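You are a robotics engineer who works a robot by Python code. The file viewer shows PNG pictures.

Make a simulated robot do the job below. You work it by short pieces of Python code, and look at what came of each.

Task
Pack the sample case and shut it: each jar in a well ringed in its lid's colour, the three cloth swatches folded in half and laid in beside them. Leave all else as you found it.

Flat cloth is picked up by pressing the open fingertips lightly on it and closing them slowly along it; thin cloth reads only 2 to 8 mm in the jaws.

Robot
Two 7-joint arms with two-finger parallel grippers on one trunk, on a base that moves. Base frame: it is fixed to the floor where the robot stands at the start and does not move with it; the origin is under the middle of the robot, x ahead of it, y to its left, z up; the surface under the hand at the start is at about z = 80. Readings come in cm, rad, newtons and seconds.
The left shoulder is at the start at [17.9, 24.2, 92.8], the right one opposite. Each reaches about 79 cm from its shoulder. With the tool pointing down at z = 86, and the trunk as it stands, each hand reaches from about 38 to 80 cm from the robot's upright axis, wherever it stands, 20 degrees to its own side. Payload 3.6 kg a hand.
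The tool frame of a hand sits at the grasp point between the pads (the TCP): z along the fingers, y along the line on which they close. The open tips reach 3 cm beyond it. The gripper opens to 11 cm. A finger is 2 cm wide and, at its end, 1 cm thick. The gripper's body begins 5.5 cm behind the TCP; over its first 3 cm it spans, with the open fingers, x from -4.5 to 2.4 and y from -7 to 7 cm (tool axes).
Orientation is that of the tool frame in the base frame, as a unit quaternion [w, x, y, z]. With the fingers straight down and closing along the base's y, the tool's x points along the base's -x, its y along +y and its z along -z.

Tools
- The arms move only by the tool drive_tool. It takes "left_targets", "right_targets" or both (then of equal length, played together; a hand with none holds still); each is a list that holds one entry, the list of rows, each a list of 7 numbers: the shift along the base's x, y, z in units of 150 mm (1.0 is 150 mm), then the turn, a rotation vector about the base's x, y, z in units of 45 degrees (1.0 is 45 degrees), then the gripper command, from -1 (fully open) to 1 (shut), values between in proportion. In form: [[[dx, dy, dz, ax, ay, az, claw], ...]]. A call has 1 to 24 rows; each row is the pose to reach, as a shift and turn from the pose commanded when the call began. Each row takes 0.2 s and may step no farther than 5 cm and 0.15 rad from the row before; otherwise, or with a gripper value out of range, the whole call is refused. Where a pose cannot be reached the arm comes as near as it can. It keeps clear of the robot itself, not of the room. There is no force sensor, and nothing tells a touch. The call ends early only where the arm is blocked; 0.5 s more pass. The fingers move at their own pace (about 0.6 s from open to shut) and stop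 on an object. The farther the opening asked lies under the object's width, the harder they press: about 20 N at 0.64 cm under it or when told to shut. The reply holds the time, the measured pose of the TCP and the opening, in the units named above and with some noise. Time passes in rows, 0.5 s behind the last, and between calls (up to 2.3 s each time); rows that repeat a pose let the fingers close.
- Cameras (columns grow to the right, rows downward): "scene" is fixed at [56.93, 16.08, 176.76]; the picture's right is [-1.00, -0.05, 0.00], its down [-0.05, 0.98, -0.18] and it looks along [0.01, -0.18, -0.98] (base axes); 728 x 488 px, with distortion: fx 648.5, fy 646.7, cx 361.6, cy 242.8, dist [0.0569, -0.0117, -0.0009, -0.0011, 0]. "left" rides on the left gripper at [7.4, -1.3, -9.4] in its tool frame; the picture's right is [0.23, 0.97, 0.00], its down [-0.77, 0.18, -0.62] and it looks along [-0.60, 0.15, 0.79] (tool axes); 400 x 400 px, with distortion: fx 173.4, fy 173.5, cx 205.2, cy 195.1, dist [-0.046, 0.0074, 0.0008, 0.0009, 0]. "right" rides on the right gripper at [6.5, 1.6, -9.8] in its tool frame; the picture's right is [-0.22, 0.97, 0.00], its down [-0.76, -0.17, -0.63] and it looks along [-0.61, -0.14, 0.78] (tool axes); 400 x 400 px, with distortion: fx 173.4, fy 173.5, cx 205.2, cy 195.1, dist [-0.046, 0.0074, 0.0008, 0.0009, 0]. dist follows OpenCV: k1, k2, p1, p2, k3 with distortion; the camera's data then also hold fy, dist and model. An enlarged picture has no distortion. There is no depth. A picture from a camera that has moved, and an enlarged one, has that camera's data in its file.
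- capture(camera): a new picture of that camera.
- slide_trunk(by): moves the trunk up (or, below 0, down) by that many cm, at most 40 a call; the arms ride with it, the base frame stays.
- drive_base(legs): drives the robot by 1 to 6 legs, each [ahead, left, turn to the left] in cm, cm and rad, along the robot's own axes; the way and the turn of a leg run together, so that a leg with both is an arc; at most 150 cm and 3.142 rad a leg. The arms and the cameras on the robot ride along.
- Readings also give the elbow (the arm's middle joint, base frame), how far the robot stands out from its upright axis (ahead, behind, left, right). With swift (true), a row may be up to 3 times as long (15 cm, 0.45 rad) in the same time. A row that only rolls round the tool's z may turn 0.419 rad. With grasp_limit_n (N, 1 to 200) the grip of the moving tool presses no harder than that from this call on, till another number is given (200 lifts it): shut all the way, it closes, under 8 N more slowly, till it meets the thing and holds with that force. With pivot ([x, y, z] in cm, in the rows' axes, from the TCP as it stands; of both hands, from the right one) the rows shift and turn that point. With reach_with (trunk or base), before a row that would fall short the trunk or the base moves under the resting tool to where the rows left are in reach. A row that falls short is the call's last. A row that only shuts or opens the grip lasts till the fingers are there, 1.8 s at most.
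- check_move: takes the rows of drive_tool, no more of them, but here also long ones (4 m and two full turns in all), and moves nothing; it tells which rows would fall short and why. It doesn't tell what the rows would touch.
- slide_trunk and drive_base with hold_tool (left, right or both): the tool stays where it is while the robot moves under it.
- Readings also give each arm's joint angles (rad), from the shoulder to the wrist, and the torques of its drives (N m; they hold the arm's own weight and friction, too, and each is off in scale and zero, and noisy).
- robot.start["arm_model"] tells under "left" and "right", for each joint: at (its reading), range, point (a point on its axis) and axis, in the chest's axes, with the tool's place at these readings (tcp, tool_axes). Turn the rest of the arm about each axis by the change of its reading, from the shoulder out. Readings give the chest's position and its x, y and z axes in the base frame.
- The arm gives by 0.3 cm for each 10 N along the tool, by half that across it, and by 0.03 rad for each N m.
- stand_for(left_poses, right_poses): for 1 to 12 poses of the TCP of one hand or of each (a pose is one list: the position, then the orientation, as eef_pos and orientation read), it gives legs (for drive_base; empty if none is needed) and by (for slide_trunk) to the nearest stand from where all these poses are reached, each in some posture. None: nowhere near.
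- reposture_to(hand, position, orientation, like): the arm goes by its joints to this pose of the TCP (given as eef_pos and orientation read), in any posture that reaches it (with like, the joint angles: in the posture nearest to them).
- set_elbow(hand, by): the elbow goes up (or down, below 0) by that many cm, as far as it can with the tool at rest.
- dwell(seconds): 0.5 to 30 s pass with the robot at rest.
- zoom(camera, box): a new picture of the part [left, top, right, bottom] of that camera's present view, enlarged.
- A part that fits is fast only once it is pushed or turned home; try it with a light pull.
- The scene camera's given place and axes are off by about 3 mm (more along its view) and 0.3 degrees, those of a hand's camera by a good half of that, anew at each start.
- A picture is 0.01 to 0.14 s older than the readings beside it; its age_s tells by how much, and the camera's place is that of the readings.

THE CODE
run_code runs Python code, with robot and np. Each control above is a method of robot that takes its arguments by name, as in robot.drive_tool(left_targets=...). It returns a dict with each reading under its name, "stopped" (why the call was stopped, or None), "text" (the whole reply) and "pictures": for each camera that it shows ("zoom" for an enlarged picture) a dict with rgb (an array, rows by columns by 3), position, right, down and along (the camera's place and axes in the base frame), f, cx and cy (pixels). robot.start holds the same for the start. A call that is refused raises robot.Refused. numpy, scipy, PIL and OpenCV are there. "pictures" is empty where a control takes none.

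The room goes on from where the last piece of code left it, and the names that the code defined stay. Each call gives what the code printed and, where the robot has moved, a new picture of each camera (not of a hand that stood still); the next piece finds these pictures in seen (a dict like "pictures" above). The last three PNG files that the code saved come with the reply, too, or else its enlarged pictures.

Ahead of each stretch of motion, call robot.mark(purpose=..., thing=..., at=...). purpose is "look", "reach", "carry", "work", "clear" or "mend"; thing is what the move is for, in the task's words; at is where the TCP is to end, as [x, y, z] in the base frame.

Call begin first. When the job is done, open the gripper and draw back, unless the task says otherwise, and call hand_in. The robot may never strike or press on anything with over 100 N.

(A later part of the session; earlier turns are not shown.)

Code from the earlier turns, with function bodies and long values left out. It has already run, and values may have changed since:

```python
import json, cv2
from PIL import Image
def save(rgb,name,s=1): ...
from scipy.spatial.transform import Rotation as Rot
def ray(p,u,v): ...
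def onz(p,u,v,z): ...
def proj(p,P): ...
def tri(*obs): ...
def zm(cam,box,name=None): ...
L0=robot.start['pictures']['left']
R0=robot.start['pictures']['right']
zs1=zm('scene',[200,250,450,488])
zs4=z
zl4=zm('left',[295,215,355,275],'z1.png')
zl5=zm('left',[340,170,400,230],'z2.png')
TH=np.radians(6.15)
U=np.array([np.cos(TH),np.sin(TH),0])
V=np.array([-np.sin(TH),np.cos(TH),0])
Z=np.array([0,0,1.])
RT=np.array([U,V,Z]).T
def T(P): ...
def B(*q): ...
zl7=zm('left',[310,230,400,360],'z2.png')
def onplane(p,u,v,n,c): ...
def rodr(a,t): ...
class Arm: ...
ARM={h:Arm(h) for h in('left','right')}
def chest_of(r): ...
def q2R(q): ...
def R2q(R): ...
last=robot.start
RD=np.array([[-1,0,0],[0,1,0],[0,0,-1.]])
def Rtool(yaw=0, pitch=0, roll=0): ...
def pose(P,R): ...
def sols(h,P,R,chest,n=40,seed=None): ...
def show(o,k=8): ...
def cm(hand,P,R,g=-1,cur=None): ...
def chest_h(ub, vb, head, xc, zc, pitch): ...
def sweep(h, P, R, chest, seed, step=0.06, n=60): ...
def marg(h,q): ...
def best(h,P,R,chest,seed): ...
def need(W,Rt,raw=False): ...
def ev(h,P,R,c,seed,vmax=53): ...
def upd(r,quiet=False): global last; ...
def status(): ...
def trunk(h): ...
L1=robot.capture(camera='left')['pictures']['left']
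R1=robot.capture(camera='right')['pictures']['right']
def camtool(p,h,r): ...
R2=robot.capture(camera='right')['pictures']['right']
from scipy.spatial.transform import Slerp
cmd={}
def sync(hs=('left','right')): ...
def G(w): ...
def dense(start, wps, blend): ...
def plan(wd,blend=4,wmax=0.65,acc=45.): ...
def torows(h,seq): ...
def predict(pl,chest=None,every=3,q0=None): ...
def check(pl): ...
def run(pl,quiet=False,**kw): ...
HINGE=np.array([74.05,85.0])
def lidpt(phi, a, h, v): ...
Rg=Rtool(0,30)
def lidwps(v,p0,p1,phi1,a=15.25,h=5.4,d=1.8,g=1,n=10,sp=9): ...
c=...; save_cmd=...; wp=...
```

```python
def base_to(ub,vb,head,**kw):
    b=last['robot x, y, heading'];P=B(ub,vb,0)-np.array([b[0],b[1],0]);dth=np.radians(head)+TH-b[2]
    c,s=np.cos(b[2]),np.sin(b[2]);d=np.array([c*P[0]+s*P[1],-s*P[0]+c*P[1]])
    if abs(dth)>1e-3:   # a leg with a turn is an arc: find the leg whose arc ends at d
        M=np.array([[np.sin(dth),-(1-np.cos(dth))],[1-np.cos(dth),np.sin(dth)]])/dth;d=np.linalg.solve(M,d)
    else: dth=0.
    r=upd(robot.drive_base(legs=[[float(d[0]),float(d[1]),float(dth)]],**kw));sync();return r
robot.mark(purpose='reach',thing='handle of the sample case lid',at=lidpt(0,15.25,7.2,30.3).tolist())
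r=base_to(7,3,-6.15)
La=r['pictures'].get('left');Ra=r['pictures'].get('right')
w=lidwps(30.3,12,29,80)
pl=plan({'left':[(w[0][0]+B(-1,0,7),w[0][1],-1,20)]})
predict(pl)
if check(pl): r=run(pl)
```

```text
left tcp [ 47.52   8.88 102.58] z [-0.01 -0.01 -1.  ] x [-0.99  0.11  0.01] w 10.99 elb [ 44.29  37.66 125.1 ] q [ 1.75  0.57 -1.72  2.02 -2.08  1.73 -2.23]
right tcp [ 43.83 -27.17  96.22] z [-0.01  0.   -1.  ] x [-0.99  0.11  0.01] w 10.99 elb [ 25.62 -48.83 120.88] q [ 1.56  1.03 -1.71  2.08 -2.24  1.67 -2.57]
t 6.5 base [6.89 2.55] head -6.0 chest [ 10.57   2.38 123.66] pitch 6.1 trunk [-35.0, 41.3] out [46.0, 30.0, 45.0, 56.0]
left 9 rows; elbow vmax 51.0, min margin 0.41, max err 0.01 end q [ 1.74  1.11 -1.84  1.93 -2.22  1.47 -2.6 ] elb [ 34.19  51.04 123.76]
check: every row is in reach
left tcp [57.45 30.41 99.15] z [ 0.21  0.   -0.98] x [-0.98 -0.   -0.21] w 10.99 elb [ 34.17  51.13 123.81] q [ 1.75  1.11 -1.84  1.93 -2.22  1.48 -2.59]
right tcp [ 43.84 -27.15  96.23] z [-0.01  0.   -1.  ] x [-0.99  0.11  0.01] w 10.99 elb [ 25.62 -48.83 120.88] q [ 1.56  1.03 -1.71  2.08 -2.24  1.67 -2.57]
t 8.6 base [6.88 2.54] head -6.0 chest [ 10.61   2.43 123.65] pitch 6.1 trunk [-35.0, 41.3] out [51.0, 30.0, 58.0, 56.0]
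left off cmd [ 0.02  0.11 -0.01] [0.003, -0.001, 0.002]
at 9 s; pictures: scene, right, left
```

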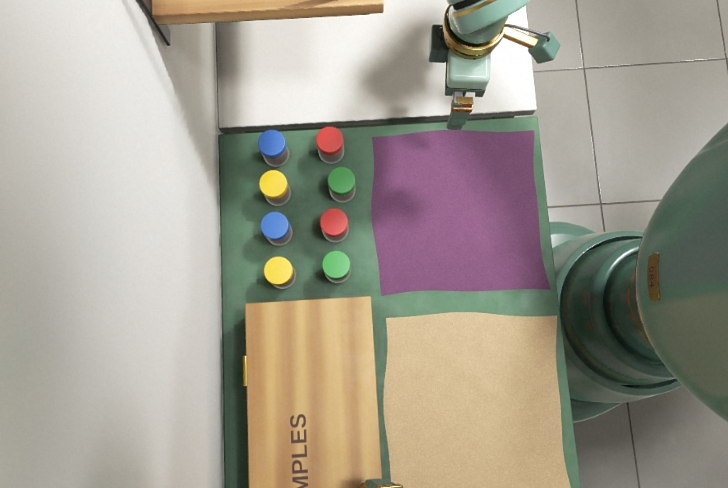

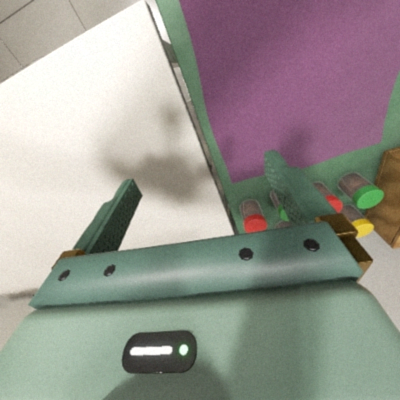

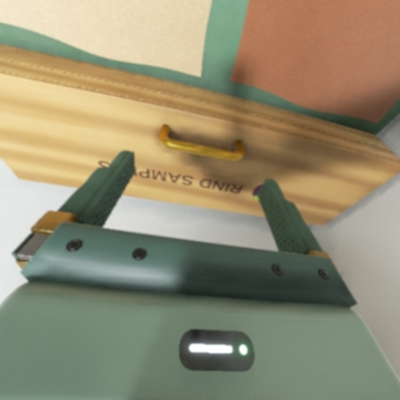

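```python
Lb=seen['left'];S2=seen['scene']
za=zm('left',[150,95,260,205],'z1.png')
zb=zm('left',[290,95,400,245],'z2.png')
zc=zm('left',[0,0,400,400],'z3.png')
```

```text
at 9 s; pictures: z1.png, z2.png, z3.png
```

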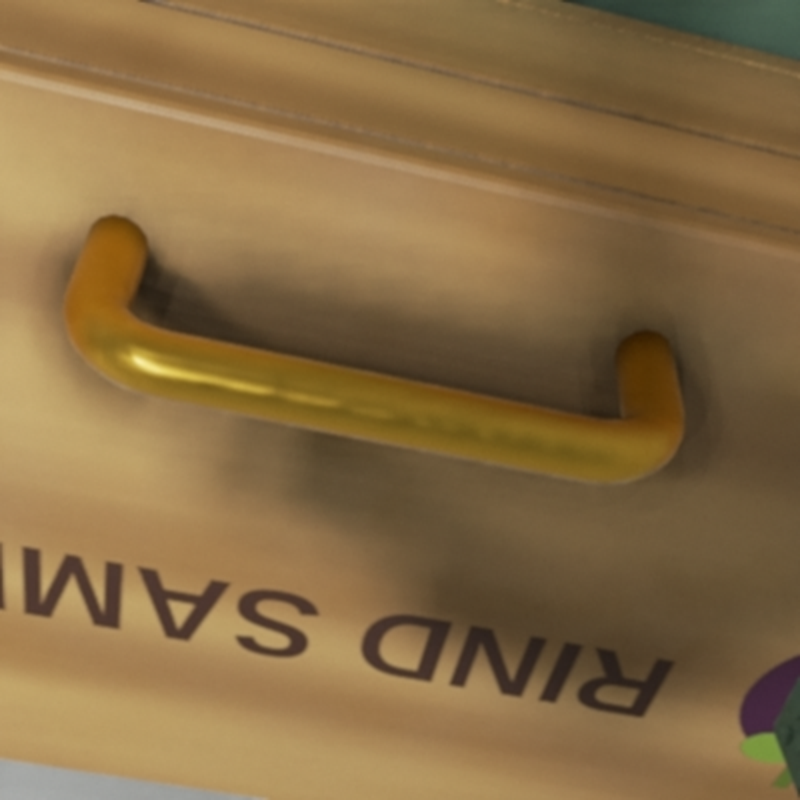

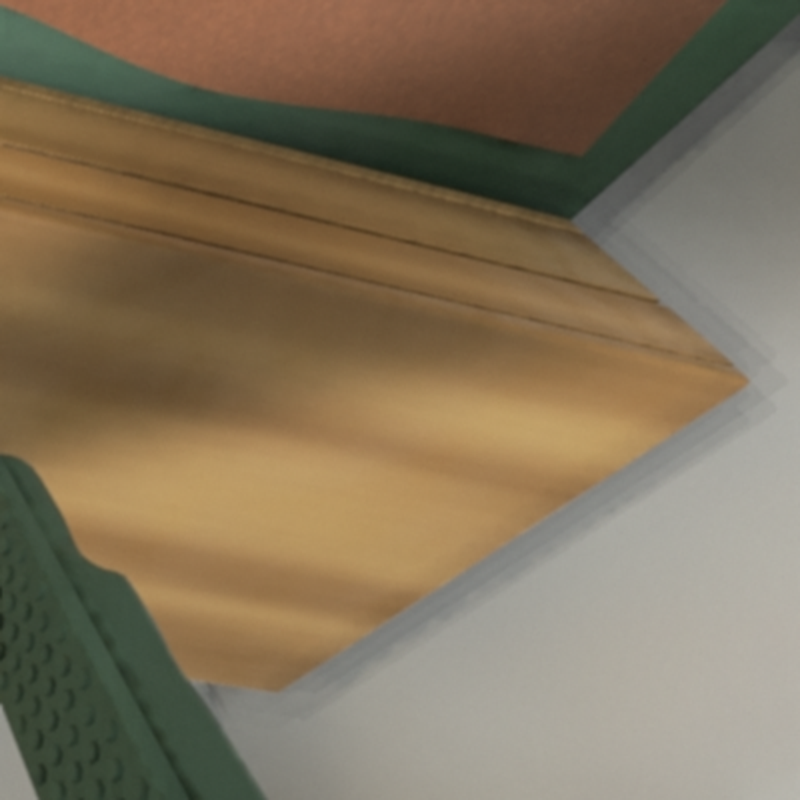

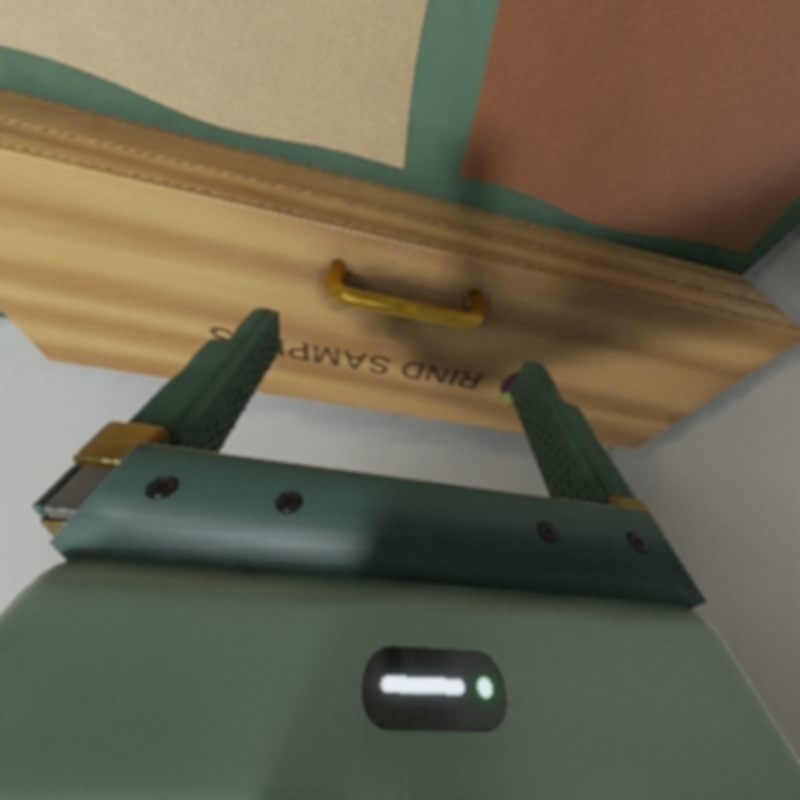

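```python
print(camtool(Lb,'left',last))
for z in (88.0,88.4):
    print(z,'fl',T(onz(zb,749/2,381/2,z)),'bl',T(onz(zb,277/2,691/2,z)),'br',T(onz(zc,50/2,358/2,z)),'front',T(onz(za,0,72/2,z)),T(onz(za,400/2,162/2,z)),T(onz(za,799/2,248/2,z)),'back',T(onz(za,0,758/2,z)))
    print('  feet',T(onz(za,118/2,243/2,z)),T(onz(za,645/2,358/2,z)))
print('tri left foot',(lambda x:(T(x[0]),x[1]))(tri((za,645/2,358/2),(zl4,358/2,238/2))))
print('tri right foot',(lambda x:(T(x[0]),x[1]))(tri((za,118/2,243/2),(zs4,308,455))))
print('tri br',(lambda x:(T(x[0]),x[1]))(tri((zc,50/2,358/2),(zs1,201,110))))
print('tri bl',(lambda x:(T(x[0]),x[1]))(tri((zb,277/2,691/2),(zl7,520/2,244/2))))
print('tri corner fl bottom',(lambda x:(T(x[0]),x[1]))(tri((zb,572/2,217/2),(zl5,722/2,507/2))))
for uu in (58.7,59.0):
    print(uu,'bar',[T(onplane(za,u/2,v/2,U,uu)) for u,v in [(250,382),(550,443),(250,349),(240,414)]],'legs outer',T(onplane(za,78/2,268/2,U,uu)),T(onplane(za,680/2,385/2,U,uu)))
print('room corner',[T(onplane(zb,213/2,695/2,U,c)) for c in (78.5,79,80,81)])
print('table back edge',T(onz(zc,2/2,318/2,80.2)))
print('case fl seam',T(onplane(zb,657/2,301/2,U,56.6)),T(onplane(zb,572/2,217/2,U,56.6)),T(onplane(zb,749/2,381/2,U,56.6)))
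```

```text
(array([ 7.77, -1.6 , -9.53]), [0.225, 0.974, -0.005], [-0.604, 0.144, 0.784])
88.0 fl [56.32 58.84 88.  ] bl [73.05 58.95 88.  ] br [74.07  1.76 88.  ] front [56.94 24.02 88.  ] [56.82 30.04 88.  ] [56.63 36.56 88.  ] back [73.9  23.65 88.  ]
  feet [59.24 25.86 88.  ] [59.14 34.93 88.  ]
88.4 fl [56.14 58.2  88.4 ] bl [72.51 58.31 88.4 ] br [73.52  2.33 88.4 ] front [56.75 24.12 88.4 ] [56.63 30.01 88.4 ] [56.45 36.39 88.4 ] back [73.35 23.75 88.4 ]
  feet [59.   25.92 88.4 ] [58.9 34.8 88.4]
tri left foot (array([59.61, 35.18, 87.23]), [0.01, 0.01])
tri right foot (array([58.92, 25.85, 88.44]), [0.09, 0.09])
tri br (array([73.92,  1.58, 87.97]), [0.24, 0.24])
tri bl (array([75.84, 62.41, 85.83]), [0.08, 0.08])
tri corner fl bottom (array([56.76, 60.26, 78.77]), [0.24, 0.24])
58.7 bar [array([58.7, 28.4, 91.7]), array([58.7 , 32.92, 91.61]), array([58.7 , 28.31, 90.9 ]), array([58.7 , 28.35, 92.48])] legs outer [58.7  25.57 89.81] [58.7  35.25 89.3 ]
59.0 bar [array([59.  , 28.39, 91.28]), array([59.  , 33.04, 91.19]), array([59.  , 28.29, 90.46]), array([59.  , 28.34, 92.08])] legs outer [59.   25.48 89.34] [59.   35.43 88.81]
room corner [array([78.5 , 61.55, 84.79]), array([79.  , 62.09, 84.43]), array([80.  , 63.16, 83.71]), array([81.  , 64.23, 82.99])]
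table back edge [ 79.07 -10.76  80.2 ]
case fl seam [56.6  59.79 83.77] [56.6  60.44 78.83] [56.6  59.81 87.39]
at 9 s; pictures: none, as the robot has not moved
```

```python
def toolpts(h,pts,r=None):
    r=r or last;return np.array(r[h+'_eef_pos'])+np.array(pts,float)@q2R(r[h+'_orientation']).T
def overlay(p,polys,name,s=2):
    im=np.ascontiguousarray(np.array(Image.fromarray(p['rgb']).resize((p['rgb'].shape[1]*s,p['rgb'].shape[0]*s),Image.LANCZOS)))
    for pts,col in polys:
        uv=(proj(p,pts)+.5)*s-.5
        if len(uv)==1: cv2.drawMarker(im,tuple(int(round(x)) for x in uv[0]),col,cv2.MARKER_CROSS,12,1)
        else: cv2.polylines(im,[np.round(uv*16).astype(np.int32)],False,col,1,cv2.LINE_AA,4)
    save(im,name)
def fingers(h,r=None):
    r=r or last;w=r[h+'_gripper_width']/2;out=[]
    for s in(1,-1):
        out.append((toolpts(h,[[1,s*w,-1],[1,s*w,3],[-1,s*w,3],[-1,s*w,-1]],r),(255,0,0)))
        out.append((toolpts(h,[[1,s*w,3],[1,s*(w+1),3],[1,s*(w+1),0]],r),(255,255,0)))
    return out
zd=zm('left',[95,110,295,250])
hd=[(B(np.array([[59.05,25.9,88.15],[59.05,25.9,90.2],[59.05,26.2,90.9],[59.05,26.9,91.2],[59.05,33.9,91.2],[59.05,34.6,90.9],[59.05,34.9,90.2],[59.05,34.9,88.15]])),(0,0,255))]
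overlay(zd,fingers('left')+hd,'z1.png',3)
```

```text
at 9 s; pictures: z1.png
```

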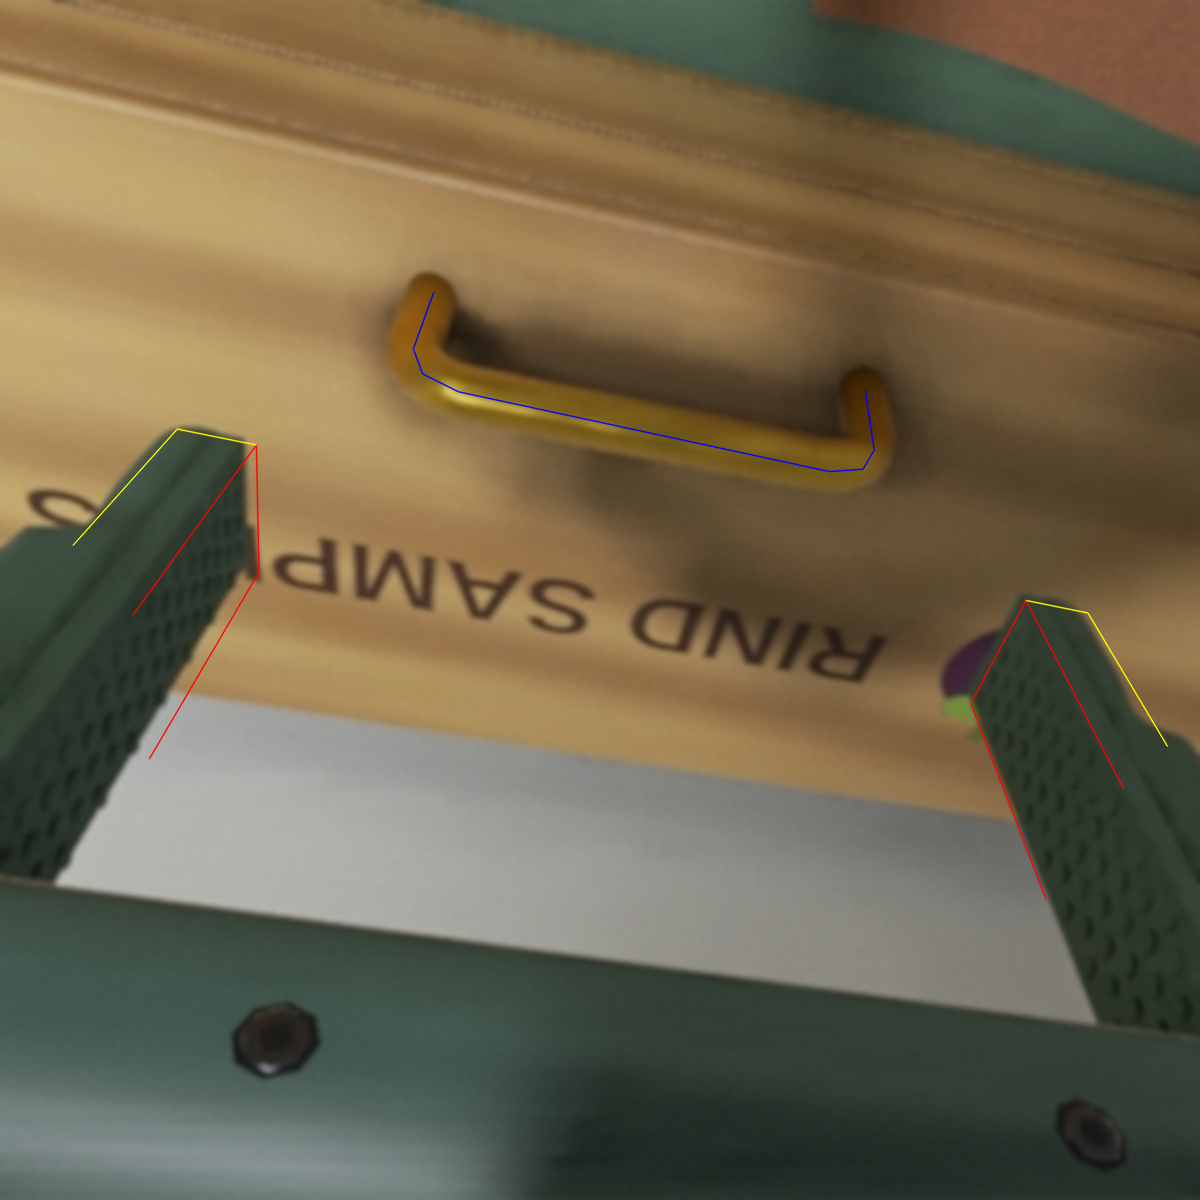

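```python
HINGE=np.array([74.1,84.75])
LID=dict(a=15.05,h=5.3,d=2.1)
w=lidwps(30.4,12,23,80,**LID)
pl=plan({'left':[(w[0][0],w[0][1],-1,8)]})
r=run(pl)
ze=zm('left',[95,110,295,250]);overlay(ze,fingers('left')+hd,'z1.png',3)
```

```text
left tcp [58.62 30.48 92.07] z [ 0.21 -0.   -0.98] x [-0.98 -0.   -0.21] w 10.99 elb [ 35.65  49.77 120.89] q [ 1.58  1.05 -1.86  1.81 -2.26  1.29 -2.52]
right tcp [ 43.85 -27.15  96.23] z [-0.01  0.   -1.  ] x [-0.99  0.11  0.01] w 10.99 elb [ 25.62 -48.83 120.88] q [ 1.56  1.03 -1.71  2.08 -2.24  1.67 -2.57]
t 10.4 base [6.88 2.54] head -6.0 chest [ 10.61   2.43 123.65] pitch 6.1 trunk [-35.0, 41.3] out [52.0, 30.0, 57.0, 56.0]
left off cmd [ 0.01  0.08 -0.03] [-0.001, -0.001, 0.003]
at 10 s; pictures: scene, left, z1.png
```

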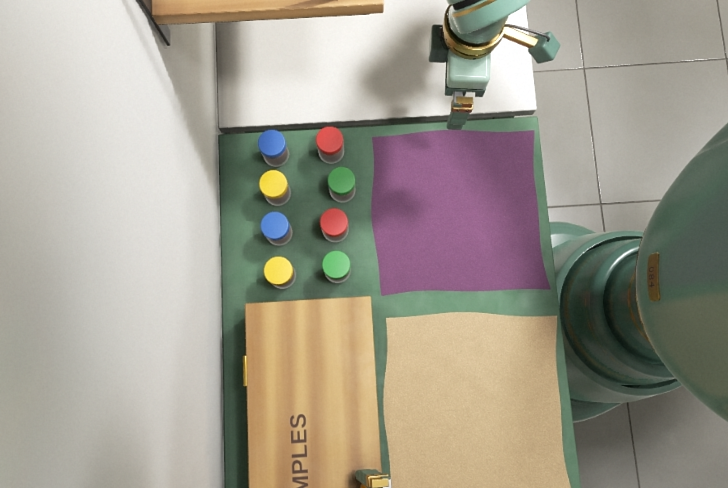

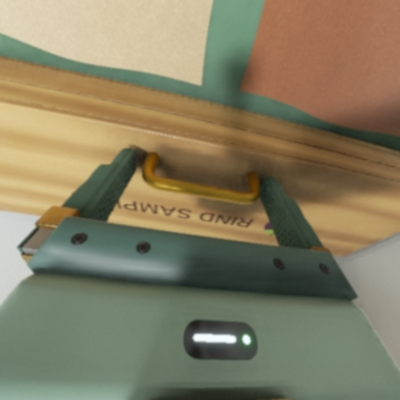

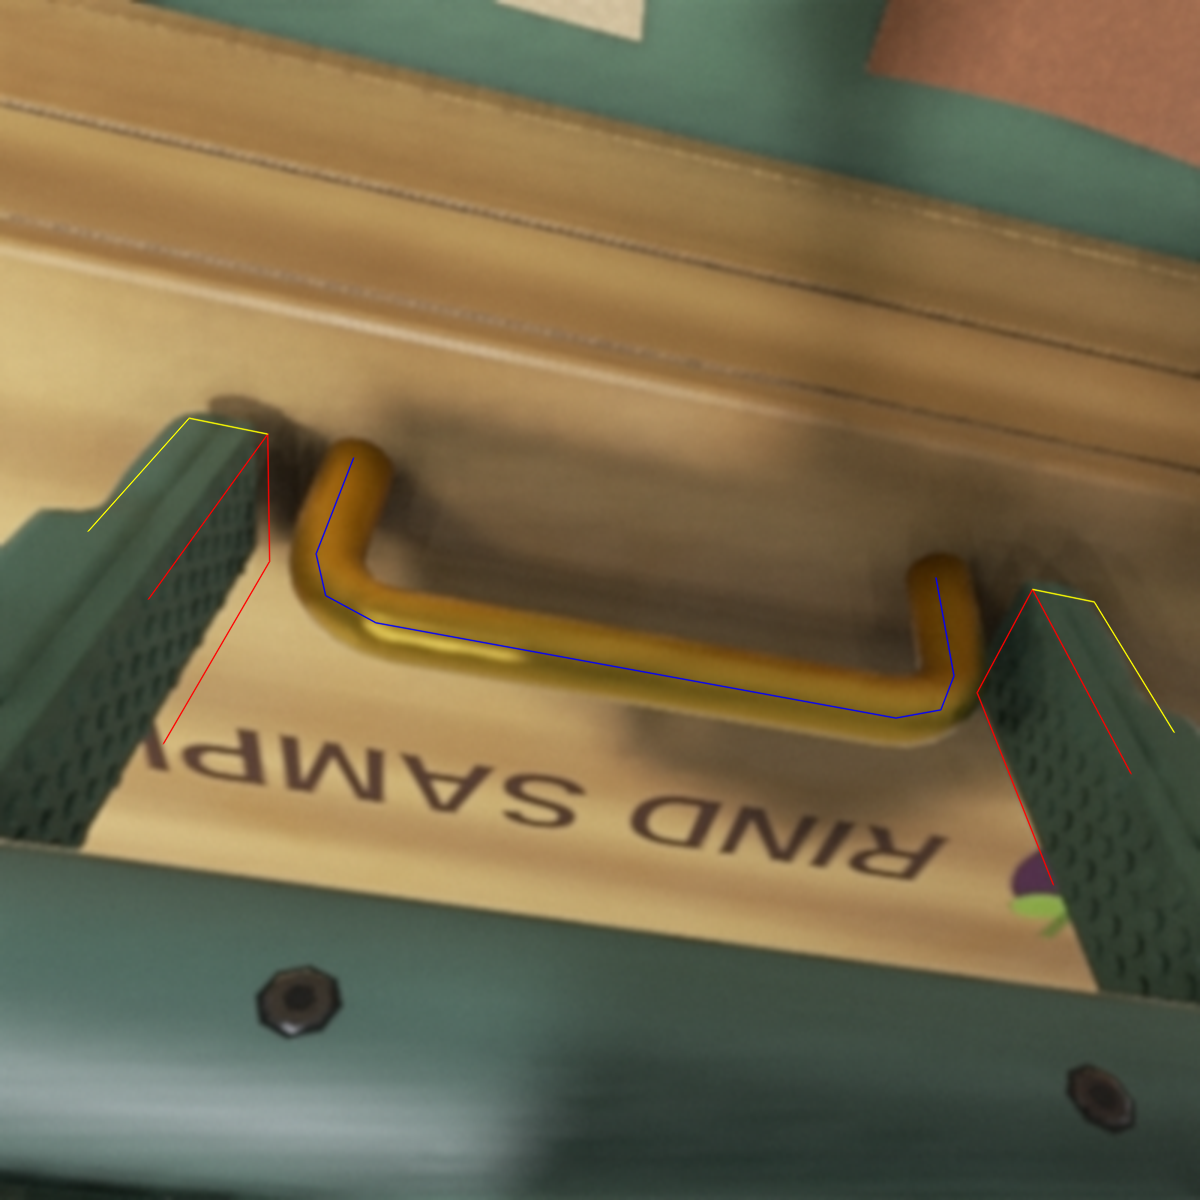

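```python
def grip(gs,n=1,**kw):
    pl={h:[(cmd[h][0],cmd[h][1],g)]*n for h,g in gs.items()};return run(pl,quiet=True,**kw)
robot.mark(purpose='work',thing='open the lid of the sample case',at=w[-1][0].tolist())
r=grip({'left':1},grasp_limit_n=12);print(last['left_gripper_width'],last['t'])
pl=plan({'left':w[1:6]},blend=1.2);predict(pl)
assert 9.3<last['left_gripper_width']<10.4
if check(pl): r=run(pl)
def handle(phi,v0=30.4):
    return [(np.array([lidpt(phi,15.05,h,v0+v) for h,v in [(3.4,-4.5),(5.45,-4.5),(6.15,-4.2),(6.45,-3.5),(6.45,3.5),(6.15,4.2),(5.45,4.5),(3.4,4.5)]]),(0,0,255))]
ze=zm('left',[95,90,295,250]);overlay(ze,fingers('left')+handle(40),'z1.png',3)
```

```text
9.89 11.3
left 8 rows; elbow vmax 49.8, min margin 0.31, max err 0.01 end q [ 1.73  0.97 -1.8   1.65 -2.18  1.39 -2.69] elb [ 37.46  48.26 123.84]
check: every row is in reach
left tcp [ 65.38  30.46 100.52] z [ 0.3  -0.   -0.95] x [-0.95 -0.   -0.3 ] w 7.06 elb [ 37.39  48.26 123.81] q [ 1.73  0.98 -1.79  1.65 -2.18  1.4  -2.7 ]
right tcp [ 43.86 -27.16  96.22] z [-0.01  0.   -1.  ] x [-0.99  0.11  0.01] w 10.99 elb [ 25.62 -48.83 120.88] q [ 1.56  1.03 -1.71  2.08 -2.24  1.67 -2.57]
t 13.4 base [6.88 2.54] head -6.0 chest [ 10.62   2.42 123.65] pitch 6.1 trunk [-35.0, 41.3] out [58.0, 30.0, 55.0, 56.0]
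left off cmd [0.03 0.06 0.03] [-0.005, 0.004, 0.001]
at 13 s; pictures: scene, left, z1.png
```

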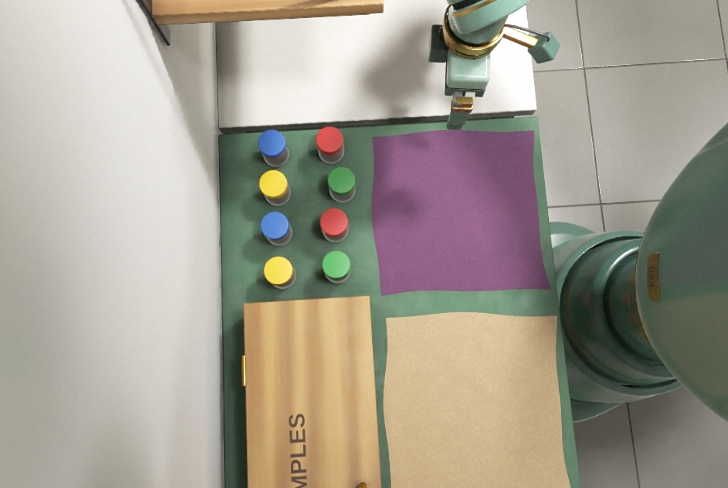

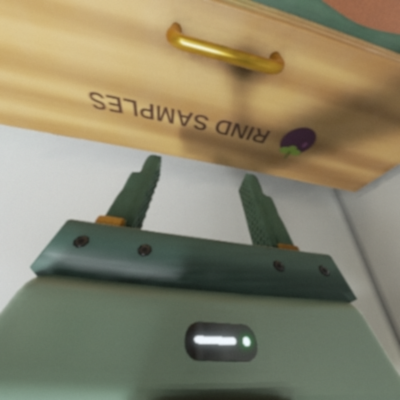

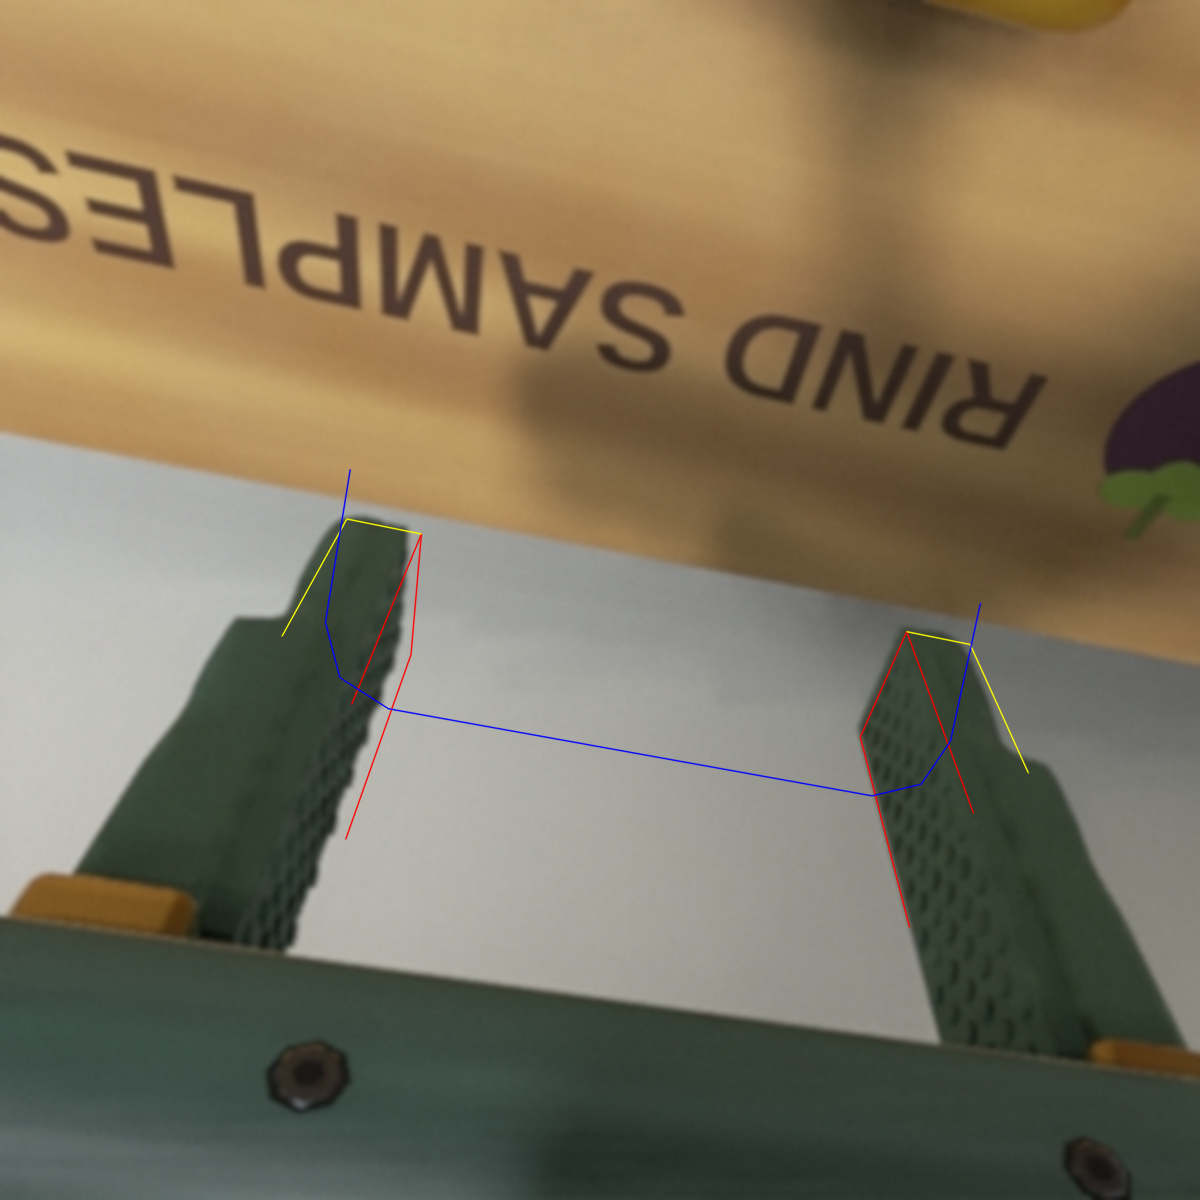

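```python
print(r['text'])
for k,p in r['pictures'].items(): print(k,p['age_s'])
zf=zm('left',[0,0,400,400],'z1.png')
zg=zm('scene',[200,250,450,488],'z2.png')
zh=zm('left',[140,0,300,110],'z3.png')
print('lid fr',T(onz(zs1,457,95,88.15)),'br',T(onz(zs1,201,110,88.15)))
```

```text
t: 13.4
left_eef_pos: [61.74, 37.29, 100.52]
left_orientation: [0.15, -0.054, 0.987, 0.006]
left_gripper_width: 7.06
left_joint angles: [1.73, 0.977, -1.792, 1.651, -2.178, 1.395, -2.697]
left_joint torques: [13.6, 0.01, 7.29, 0.06, -0.27, -0.24, 0.09]
left_elbow: [32.0, 51.99, 123.81]
right_eef_pos: [46.52, -22.3, 96.22]
right_orientation: [-0.004, 0.001, 1.0, 0.002]
right_gripper_width: 10.99
right_joint angles: [1.559, 1.026, -1.709, 2.082, -2.239, 1.67, -2.573]
right_joint torques: [12.5, 0.38, 9.06, 0.85, 0.15, -0.11, -0.06]
right_elbow: [30.7, -45.8, 120.88]
left joints allow a turn about the tool's z of: [0.349, -6.109]
trunk travel left (down, up): [-35.0, 41.3]
robot x, y, heading: [6.57, 3.26, 0.002]
stands out: [58.0, 30.0, 55.0, 56.0]
chest position: [10.3, 3.54, 123.65]
chest axes: [[0.9943, -0.0001, -0.1069], [0.0001, 1.0, 0.0], [0.1069, 0.0, 0.9943]]
lid fr [56.61  1.35 88.15] br [73.71  1.44 88.15]
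at 16 s; pictures: z1.png, z2.png, z3.png
```

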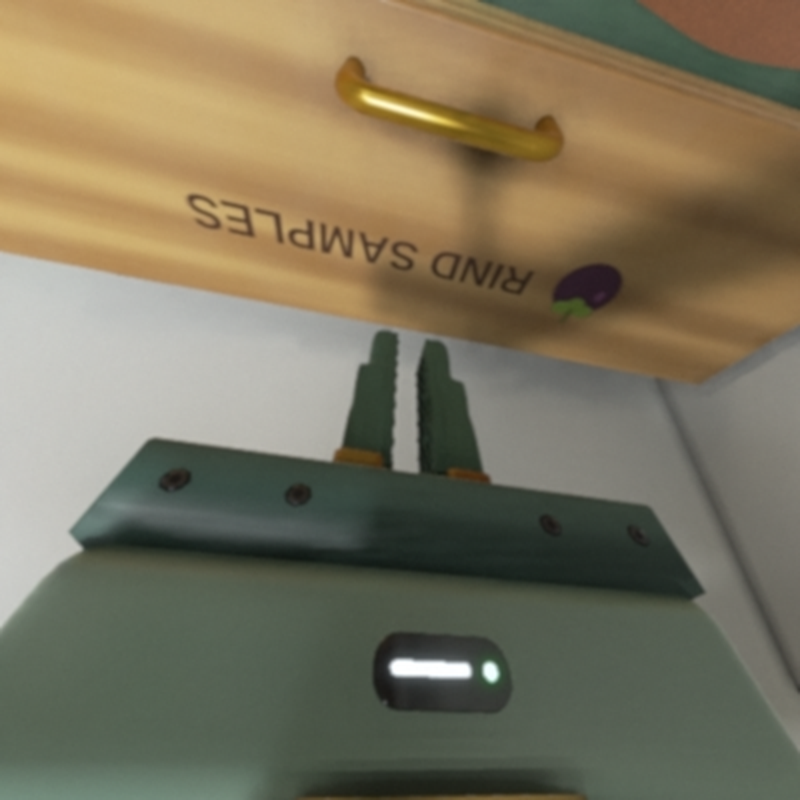

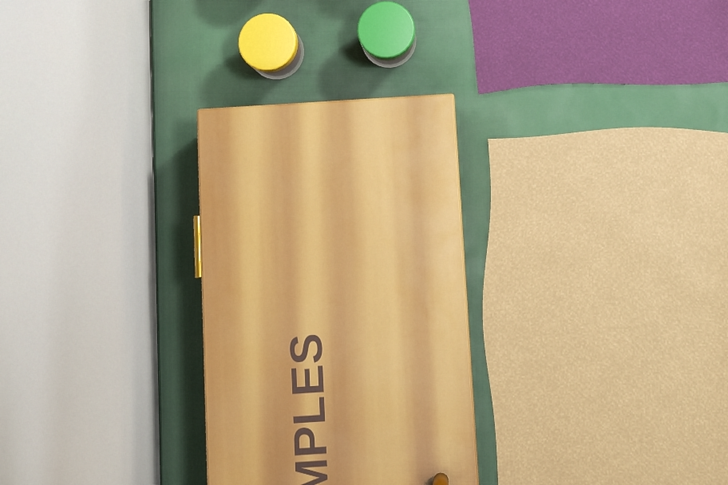

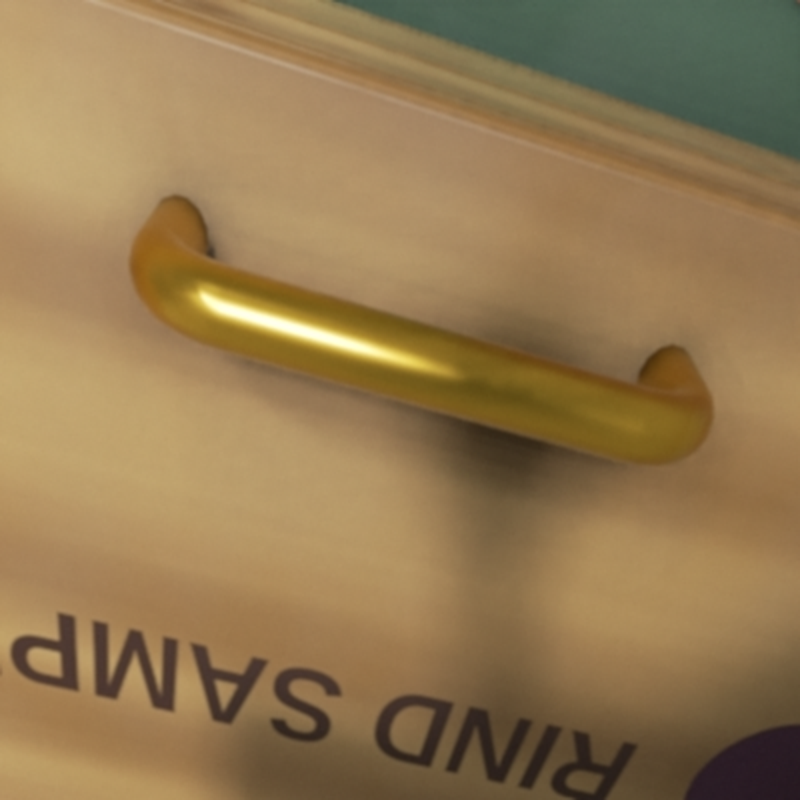

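```python
def TT(x): return T(x[0]),x[1]
# handle as seen now against the hover view (the case has since moved 0.2 cm toward the wall)
za2=dict(za);za2['position']=za['position']+0.2*U
print('foot R',TT(tri((za2,118/2,243/2),(zh,180/2,222/2))),'foot L',TT(tri((za2,645/2,358/2),(zh,668/2,372/2))))
def planeof(p,a,b):
    o,d1=ray(p,*a);_,d2=ray(p,*b);n=np.cross(d1,d2);n/=np.linalg.norm(n);return n,n@o
def lineint(pls,v):
    A=np.array([n for n,c in pls]+[V]);b=np.array([c for n,c in pls]+[v]);return T(np.linalg.lstsq(A,b,rcond=None)[0])
print('bar',lineint([planeof(za2,(250/2,382/2),(550/2,443/2)),planeof(zh,(300/2,325/2),(600/2,413/2))],30.4))
print('front edge',lineint([planeof(za2,(0,72/2),(799/2,248/2)),planeof(zh,(160/2,18/2),(799/2,232/2))],30.4))
print('corner rays',[T(onplane(zf,u/2,v/2,U,79.)) for u,v in[(662,385),(799,685)]],[T(onplane(zl7,u/2,v/2,U,79.)) for u,v in[(445,245),(800,720)]])
n1=planeof(zf,(662/2,385/2),(799/2,685/2));n2=planeof(zl7,(445/2,245/2),(400,360))
print('room corner',T(np.linalg.solve(np.array([n1[0],n2[0],Z]),[n1[1],n2[1],95])))
print('lid bl',TT(tri((zf,702/2,382/2),({**zb,'position':zb['position']+.2*U},277/2,691/2))))
zs11=zm('scene',[415,10,505,135],'z1.png')
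```

```text
foot R (array([59.13, 25.93, 88.52]), [0.01, 0.01]) foot L (array([59.07, 34.77, 88.45]), [0.01, 0.01])
bar [59.24 30.4  91.18]
front edge [57.08 30.4  87.79]
corner rays [array([79.  , 62.75, 83.39]), array([ 79.  ,  62.56, 109.85])] [array([79.  , 61.95, 84.18]), array([ 79.  ,  61.77, 103.42])]
room corner [74.39 56.17 95.  ]
lid bl (array([72.05, 57.55, 88.94]), [0.06, 0.06])
at 16 s; pictures: z1.png
```

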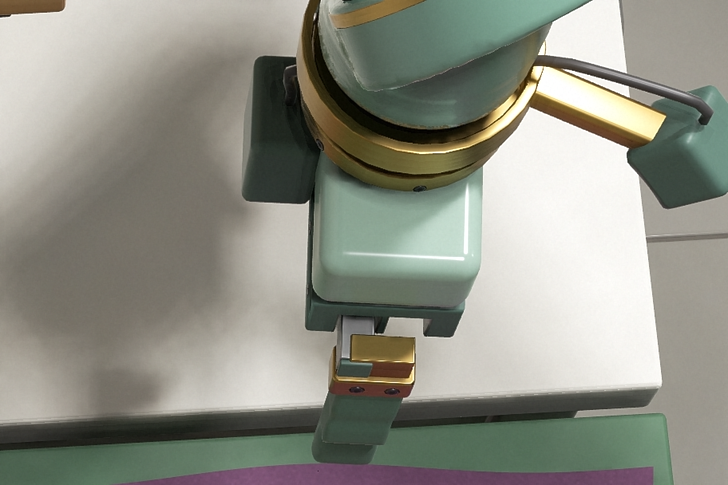

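```python
def rect(p,u0,u1,v0,v1,z,res=20):
    # top view (row = -u, column = -v: as the robot sees the table) of the plane z
    us=np.arange(u1,u0,-1/res);vs=np.arange(v1,v0,-1/res);UU,VV=np.meshgrid(us,vs,indexing='ij')
    P=B(np.stack([UU.ravel(),VV.ravel(),np.full(UU.size,z)],1));uv=proj(p,P).astype(np.float32)
    front=((P-p['position'])@p['along'])>0.5;uv[~front]=-10
    if 'dist' in p:
        c=(P-p['position'])@np.array([p['right'],p['down'],p['along']]).T;uv[np.hypot(c[:,0],c[:,1])>2.0*np.abs(c[:,2])]=-10
    return cv2.remap(np.ascontiguousarray(p['rgb']),uv[:,0].reshape(UU.shape),uv[:,1].reshape(UU.shape),cv2.INTER_CUBIC)
zi=zm('left',[90,70,300,190])
for z in (87.8,88.0,88.2,88.4,88.6):
    a=cv2.cvtColor(rect(za2,63,67.5,27,35,z),cv2.COLOR_RGB2GRAY).astype(np.float32);b=cv2.cvtColor(rect(zi,63,67.5,27,35,z),cv2.COLOR_RGB2GRAY).astype(np.float32)
    a-=cv2.GaussianBlur(a,(0,0),8);b-=cv2.GaussianBlur(b,(0,0),8)
    (dx,dy),s=cv2.phaseCorrelate(a,b,cv2.createHanningWindow(a.shape[::-1],cv2.CV_32F));print(z,round(dx/20,2),round(dy/20,2),round(s,2))
Rr=q2R(last['right_orientation']);Pr=np.array(last['right_eef_pos'])
for nm,(u,v),y in [('box low',(245,200),1.65),('box mid',(250,125),1.65),('box top far',(256,58),-1.65),('plate',(306,330),5.0),('plate r',(458,337),5.0),('tip',(314,461),6.4),('tip r',(370,464),6.4),('step',(325,443),7.2),('step r',(386,445),7.2),('root',(333,395),7.2),('root r',(402,398),7.2)]:
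    n=Rr[:,1];P=onplane(zs11,u,v,n,n@Pr+y);print(nm,(P-Pr)@Rr)
```

```text
87.8 0.01 0.1 1.03
88.0 0.01 0.03 1.05
88.2 0.01 -0.06 1.13
88.4 0.01 -0.13 1.08
88.6 0.01 -0.22 1.02
box low [-3.95  1.65 -5.44]
box mid [ -4.26   1.65 -10.3 ]
box top far [-4.   -1.65 -8.28]
plate [-1.66  5.   -3.35]
plate r [ 3.21  5.   -3.39]
tip [-0.4  6.4  4.6]
tip r [1.57 6.4  4.62]
step [-0.47  7.2   0.77]
step r [1.57 7.2  0.67]
root [-0.74  7.2  -3.43]
root r [ 1.46  7.2  -3.47]
at 16 s; pictures: 409_zoom.png
```

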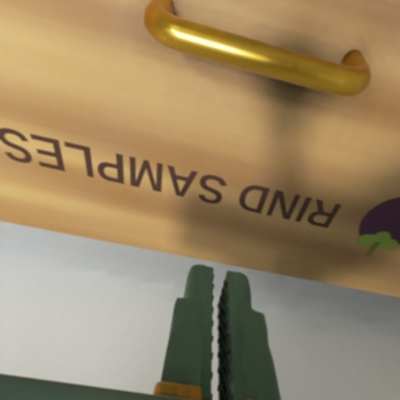

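```python
HINGE=np.array([74.2,84.67]);BAR=(14.96,6.5);LTOP=3.4;LFRONT=17.25
def Rlid(phi): return RT@Rot.from_euler('y',phi,degrees=True).as_matrix()
def hook(phi,r,psi,s,c=0.0,v=30.4):
    Rl=Rot.from_euler('z',psi,degrees=True).as_matrix()@Rot.from_euler('y',-r,degrees=True).as_matrix()@RD
    R=Rlid(phi)@Rl;b=Rl.T@np.array([0,1,0.])
    xc=-1.5-abs(b[0]/b[1])*0.85-c
    return lidpt(phi,*BAR,v)-R@np.array([xc,0,3-s]),R
def boxpts(lo,hi,n=5): return np.array([[x,y,z] for x in (lo[0],hi[0]) for y in (lo[1],hi[1]) for z in np.linspace(lo[2],hi[2],n)])
def handpts(w):
    return dict(fin=np.vstack([boxpts((-1,-w/2-1,0),(1,w/2+1,3),16),boxpts((-1.05,-w/2-1.8,-4),(1.05,w/2+1.8,0),21)]),
     body=np.vstack([boxpts((-2.4,-5.3,-10),(2.4,5.3,-5.3)),boxpts((-4.5,-1.7,-11.5),(-2,1.7,-7.1))]),cam=boxpts((6,-3.5,-13),(10,3.5,-8.5)))
def lidclear(P,R,phi,w=0):
    o={}
    for k,pts in handpts(w).items():
        W=P+pts@R.T;L=(W-lidpt(phi,0,0,0))@Rlid(phi);a=-L[:,0];h=L[:,2]
        d=np.hypot(np.maximum(a-LFRONT,0),np.maximum(np.maximum(h-LTOP,-h),0));ins=(a<LFRONT)&(h<LTOP)&(h>0);d[ins]=-np.minimum(LTOP-h[ins],LFRONT-a[ins])
        o[k]=(round(d.min(),2),round(T(W)[:,0].max(),1),round(W[:,2].min(),1))
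    return o
def openwps(psi,prof):
    out=[]
    for f in np.arange(0,prof[-1][0]+.1,prof[-1][0]/13):
        r_=np.interp(f,[p[0] for p in prof],[p[1] for p in prof]);s=np.interp(f,[p[0] for p in prof],[p[2] for p in prof])
        out.append((f,*hook(f,r_,psi,s)))
    return out
prof=[(0,64,1.25),(30,72,1.5),(54,84,1.8),(78,95,1.6)]
for psi in (0,15,25):
    o=openwps(psi,prof);P0,R0h=o[0][1:];dirh=R0h[:,2]*[1,1,0];dirh/=np.linalg.norm(dirh)
    wp=[(P0-3.8*dirh+[0,0,5],Rtool(0,45),1,15),(P0-3.2*dirh+[0,0,.5],R0h,1,10),(P0,R0h,1,5)]+[(P,R,1,9) for f,P,R in o[1:]]
    print('psi',psi);predict(plan({'left':wp[:3]},blend=1.5));predict(plan({'left':wp},blend=1))
    for f,P,R in o[::3]+o[-1:]: print('   ',f,lidclear(P,R,f))
```

```text
psi 0
left 12 rows; elbow vmax 55.9, min margin 0.05, max err 7.99 end q [ 0.02  1.11 -0.34  1.99 -2.81  0.56 -2.42] elb [ 19.48  53.39 108.39]
left 25 rows; elbow vmax 55.3, min margin 0.03, max err 10.34 end q [-1.11  2.46  0.79  1.26 -1.56  0.95 -2.8 ] elb [ 41.56  41.59 130.32]
    0.0 {'fin': (np.float64(0.31), np.float64(60.1), np.float64(88.4)), 'body': (np.float64(6.35), np.float64(53.3), np.float64(90.8)), 'cam': (np.float64(10.25), np.float64(46.7), np.float64(85.3))}
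    18.0 {'fin': (np.float64(0.26), np.float64(62.7), np.float64(92.7)), 'body': (np.float64(5.89), np.float64(57.2), np.float64(96.8)), 'cam': (np.float64(9.84), np.float64(49.4), np.float64(92.9))}
    36.0 {'fin': (np.float64(0.28), np.float64(66.5), np.float64(95.9)), 'body': (np.float64(5.32), np.float64(62.9), np.float64(101.5)), 'cam': (np.float64(9.24), np.float64(53.8), np.float64(99.2))}
    54.0 {'fin': (np.float64(0.43), np.float64(71.1), np.float64(97.8)), 'body': (np.float64(4.58), np.float64(69.1), np.float64(104.3)), 'cam': (np.float64(8.14), np.float64(59.3), np.float64(103.2))}
    72.0 {'fin': (np.float64(0.46), np.float64(75.9), np.float64(98.5)), 'body': (np.float64(4.2), np.float64(75.6), np.float64(105.8)), 'cam': (np.float64(7.39), np.float64(65.3), np.float64(106.2))}
    78.0 {'fin': (np.float64(0.34), np.float64(77.4), np.float64(98.4)), 'body': (np.float64(4.04), np.float64(77.8), np.float64(105.9)), 'cam': (np.float64(7.16), np.float64(67.4), np.float64(106.8))}
psi 15
left 13 rows; elbow vmax 52.8, min margin 0.05, max err 11.19 end q [ 1.85  0.85 -2.35  1.97 -2.81  1.28 -1.56] elb [ 39.59  45.73 125.34]
left 26 rows; elbow vmax 53.2, min margin 0.03, max err 11.32 end q [ 1.86  0.51 -2.15  1.02 -1.95  1.36 -2.85] elb [ 44.62  36.21 126.99]
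    0.0 {'fin': (np.float64(0.22), np.float64(60.3), np.float64(88.3)), 'body': (np.float64(4.9), np.float64(54.8), np.float64(90.7)), 'cam': (np.float64(8.95), np.float64(48.0), np.float64(85.2))}
    18.0 {'fin': (np.float64(0.19), np.float64(62.9), np.float64(92.5)), 'body': (np.float64(4.37), np.float64(58.7), np.float64(96.2)), 'cam': (np.float64(8.55), np.float64(50.6), np.float64(92.5))}
    36.0 {'fin': (np.float64(0.22), np.float64(66.6), np.float64(95.8)), 'body': (np.float64(3.74), np.float64(63.6), np.float64(100.5)), 'cam': (np.float64(7.95), np.float64(54.8), np.float64(98.4))}
    54.0 {'fin': (np.float64(0.4), np.float64(71.2), np.float64(97.6)), 'body': (np.float64(2.98), np.float64(69.5), np.float64(103.0)), 'cam': (np.float64(6.88), np.float64(60.0), np.float64(102.2))}
    72.0 {'fin': (np.float64(0.43), np.float64(75.9), np.float64(98.3)), 'body': (np.float64(2.61), np.float64(75.9), np.float64(104.3)), 'cam': (np.float64(6.18), np.float64(65.7), np.float64(105.0))}
    78.0 {'fin': (np.float64(0.28), np.float64(77.5), np.float64(98.2)), 'body': (np.float64(2.46), np.float64(78.0), np.float64(104.4)), 'cam': (np.float64(5.99), np.float64(67.6), np.float64(105.6))}
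psi 25
left 14 rows; elbow vmax 52.4, min margin 0.04, max err 9.23 end q [ 1.84  0.57 -2.43  1.89 -2.82  1.61 -1.31] elb [ 43.9   38.43 125.63]
left 27 rows; elbow vmax 53.8, min margin 0.10, max err 15.23 end q [ 1.9   0.37 -2.36  0.98 -1.92  1.38 -2.78] elb [ 45.48  32.46 128.08]
    0.0 {'fin': (np.float64(0.15), np.float64(60.4), np.float64(88.2)), 'body': (np.float64(3.8), np.float64(56.0), np.float64(90.6)), 'cam': (np.float64(7.66), np.float64(49.3), np.float64(85.2))}
    18.0 {'fin': (np.float64(0.13), np.float64(63.0), np.float64(92.4)), 'body': (np.float64(3.2), np.float64(59.8), np.float64(95.8)), 'cam': (np.float64(7.27), np.float64(51.8), np.float64(92.0))}
    36.0 {'fin': (np.float64(0.18), np.float64(66.7), np.float64(95.7)), 'body': (np.float64(2.49), np.float64(64.6), np.float64(99.7)), 'cam': (np.float64(6.7), np.float64(55.8), np.float64(97.6))}
    54.0 {'fin': (np.float64(0.38), np.float64(71.2), np.float64(97.5)), 'body': (np.float64(1.7), np.float64(69.9), np.float64(101.9)), 'cam': (np.float64(5.69), np.float64(60.7), np.float64(101.2))}
    72.0 {'fin': (np.float64(0.4), np.float64(75.9), np.float64(98.2)), 'body': (np.float64(1.35), np.float64(76.1), np.float64(103.1)), 'cam': (np.float64(5.08), np.float64(66.0), np.float64(103.9))}
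    78.0 {'fin': (np.float64(0.21), np.float64(77.5), np.float64(98.1)), 'body': (np.float64(1.21), np.float64(78.1), np.float64(103.1)), 'cam': (np.float64(4.94), np.float64(67.8), np.float64(104.5))}
at 16 s; pictures: none, as the robot has not moved
```

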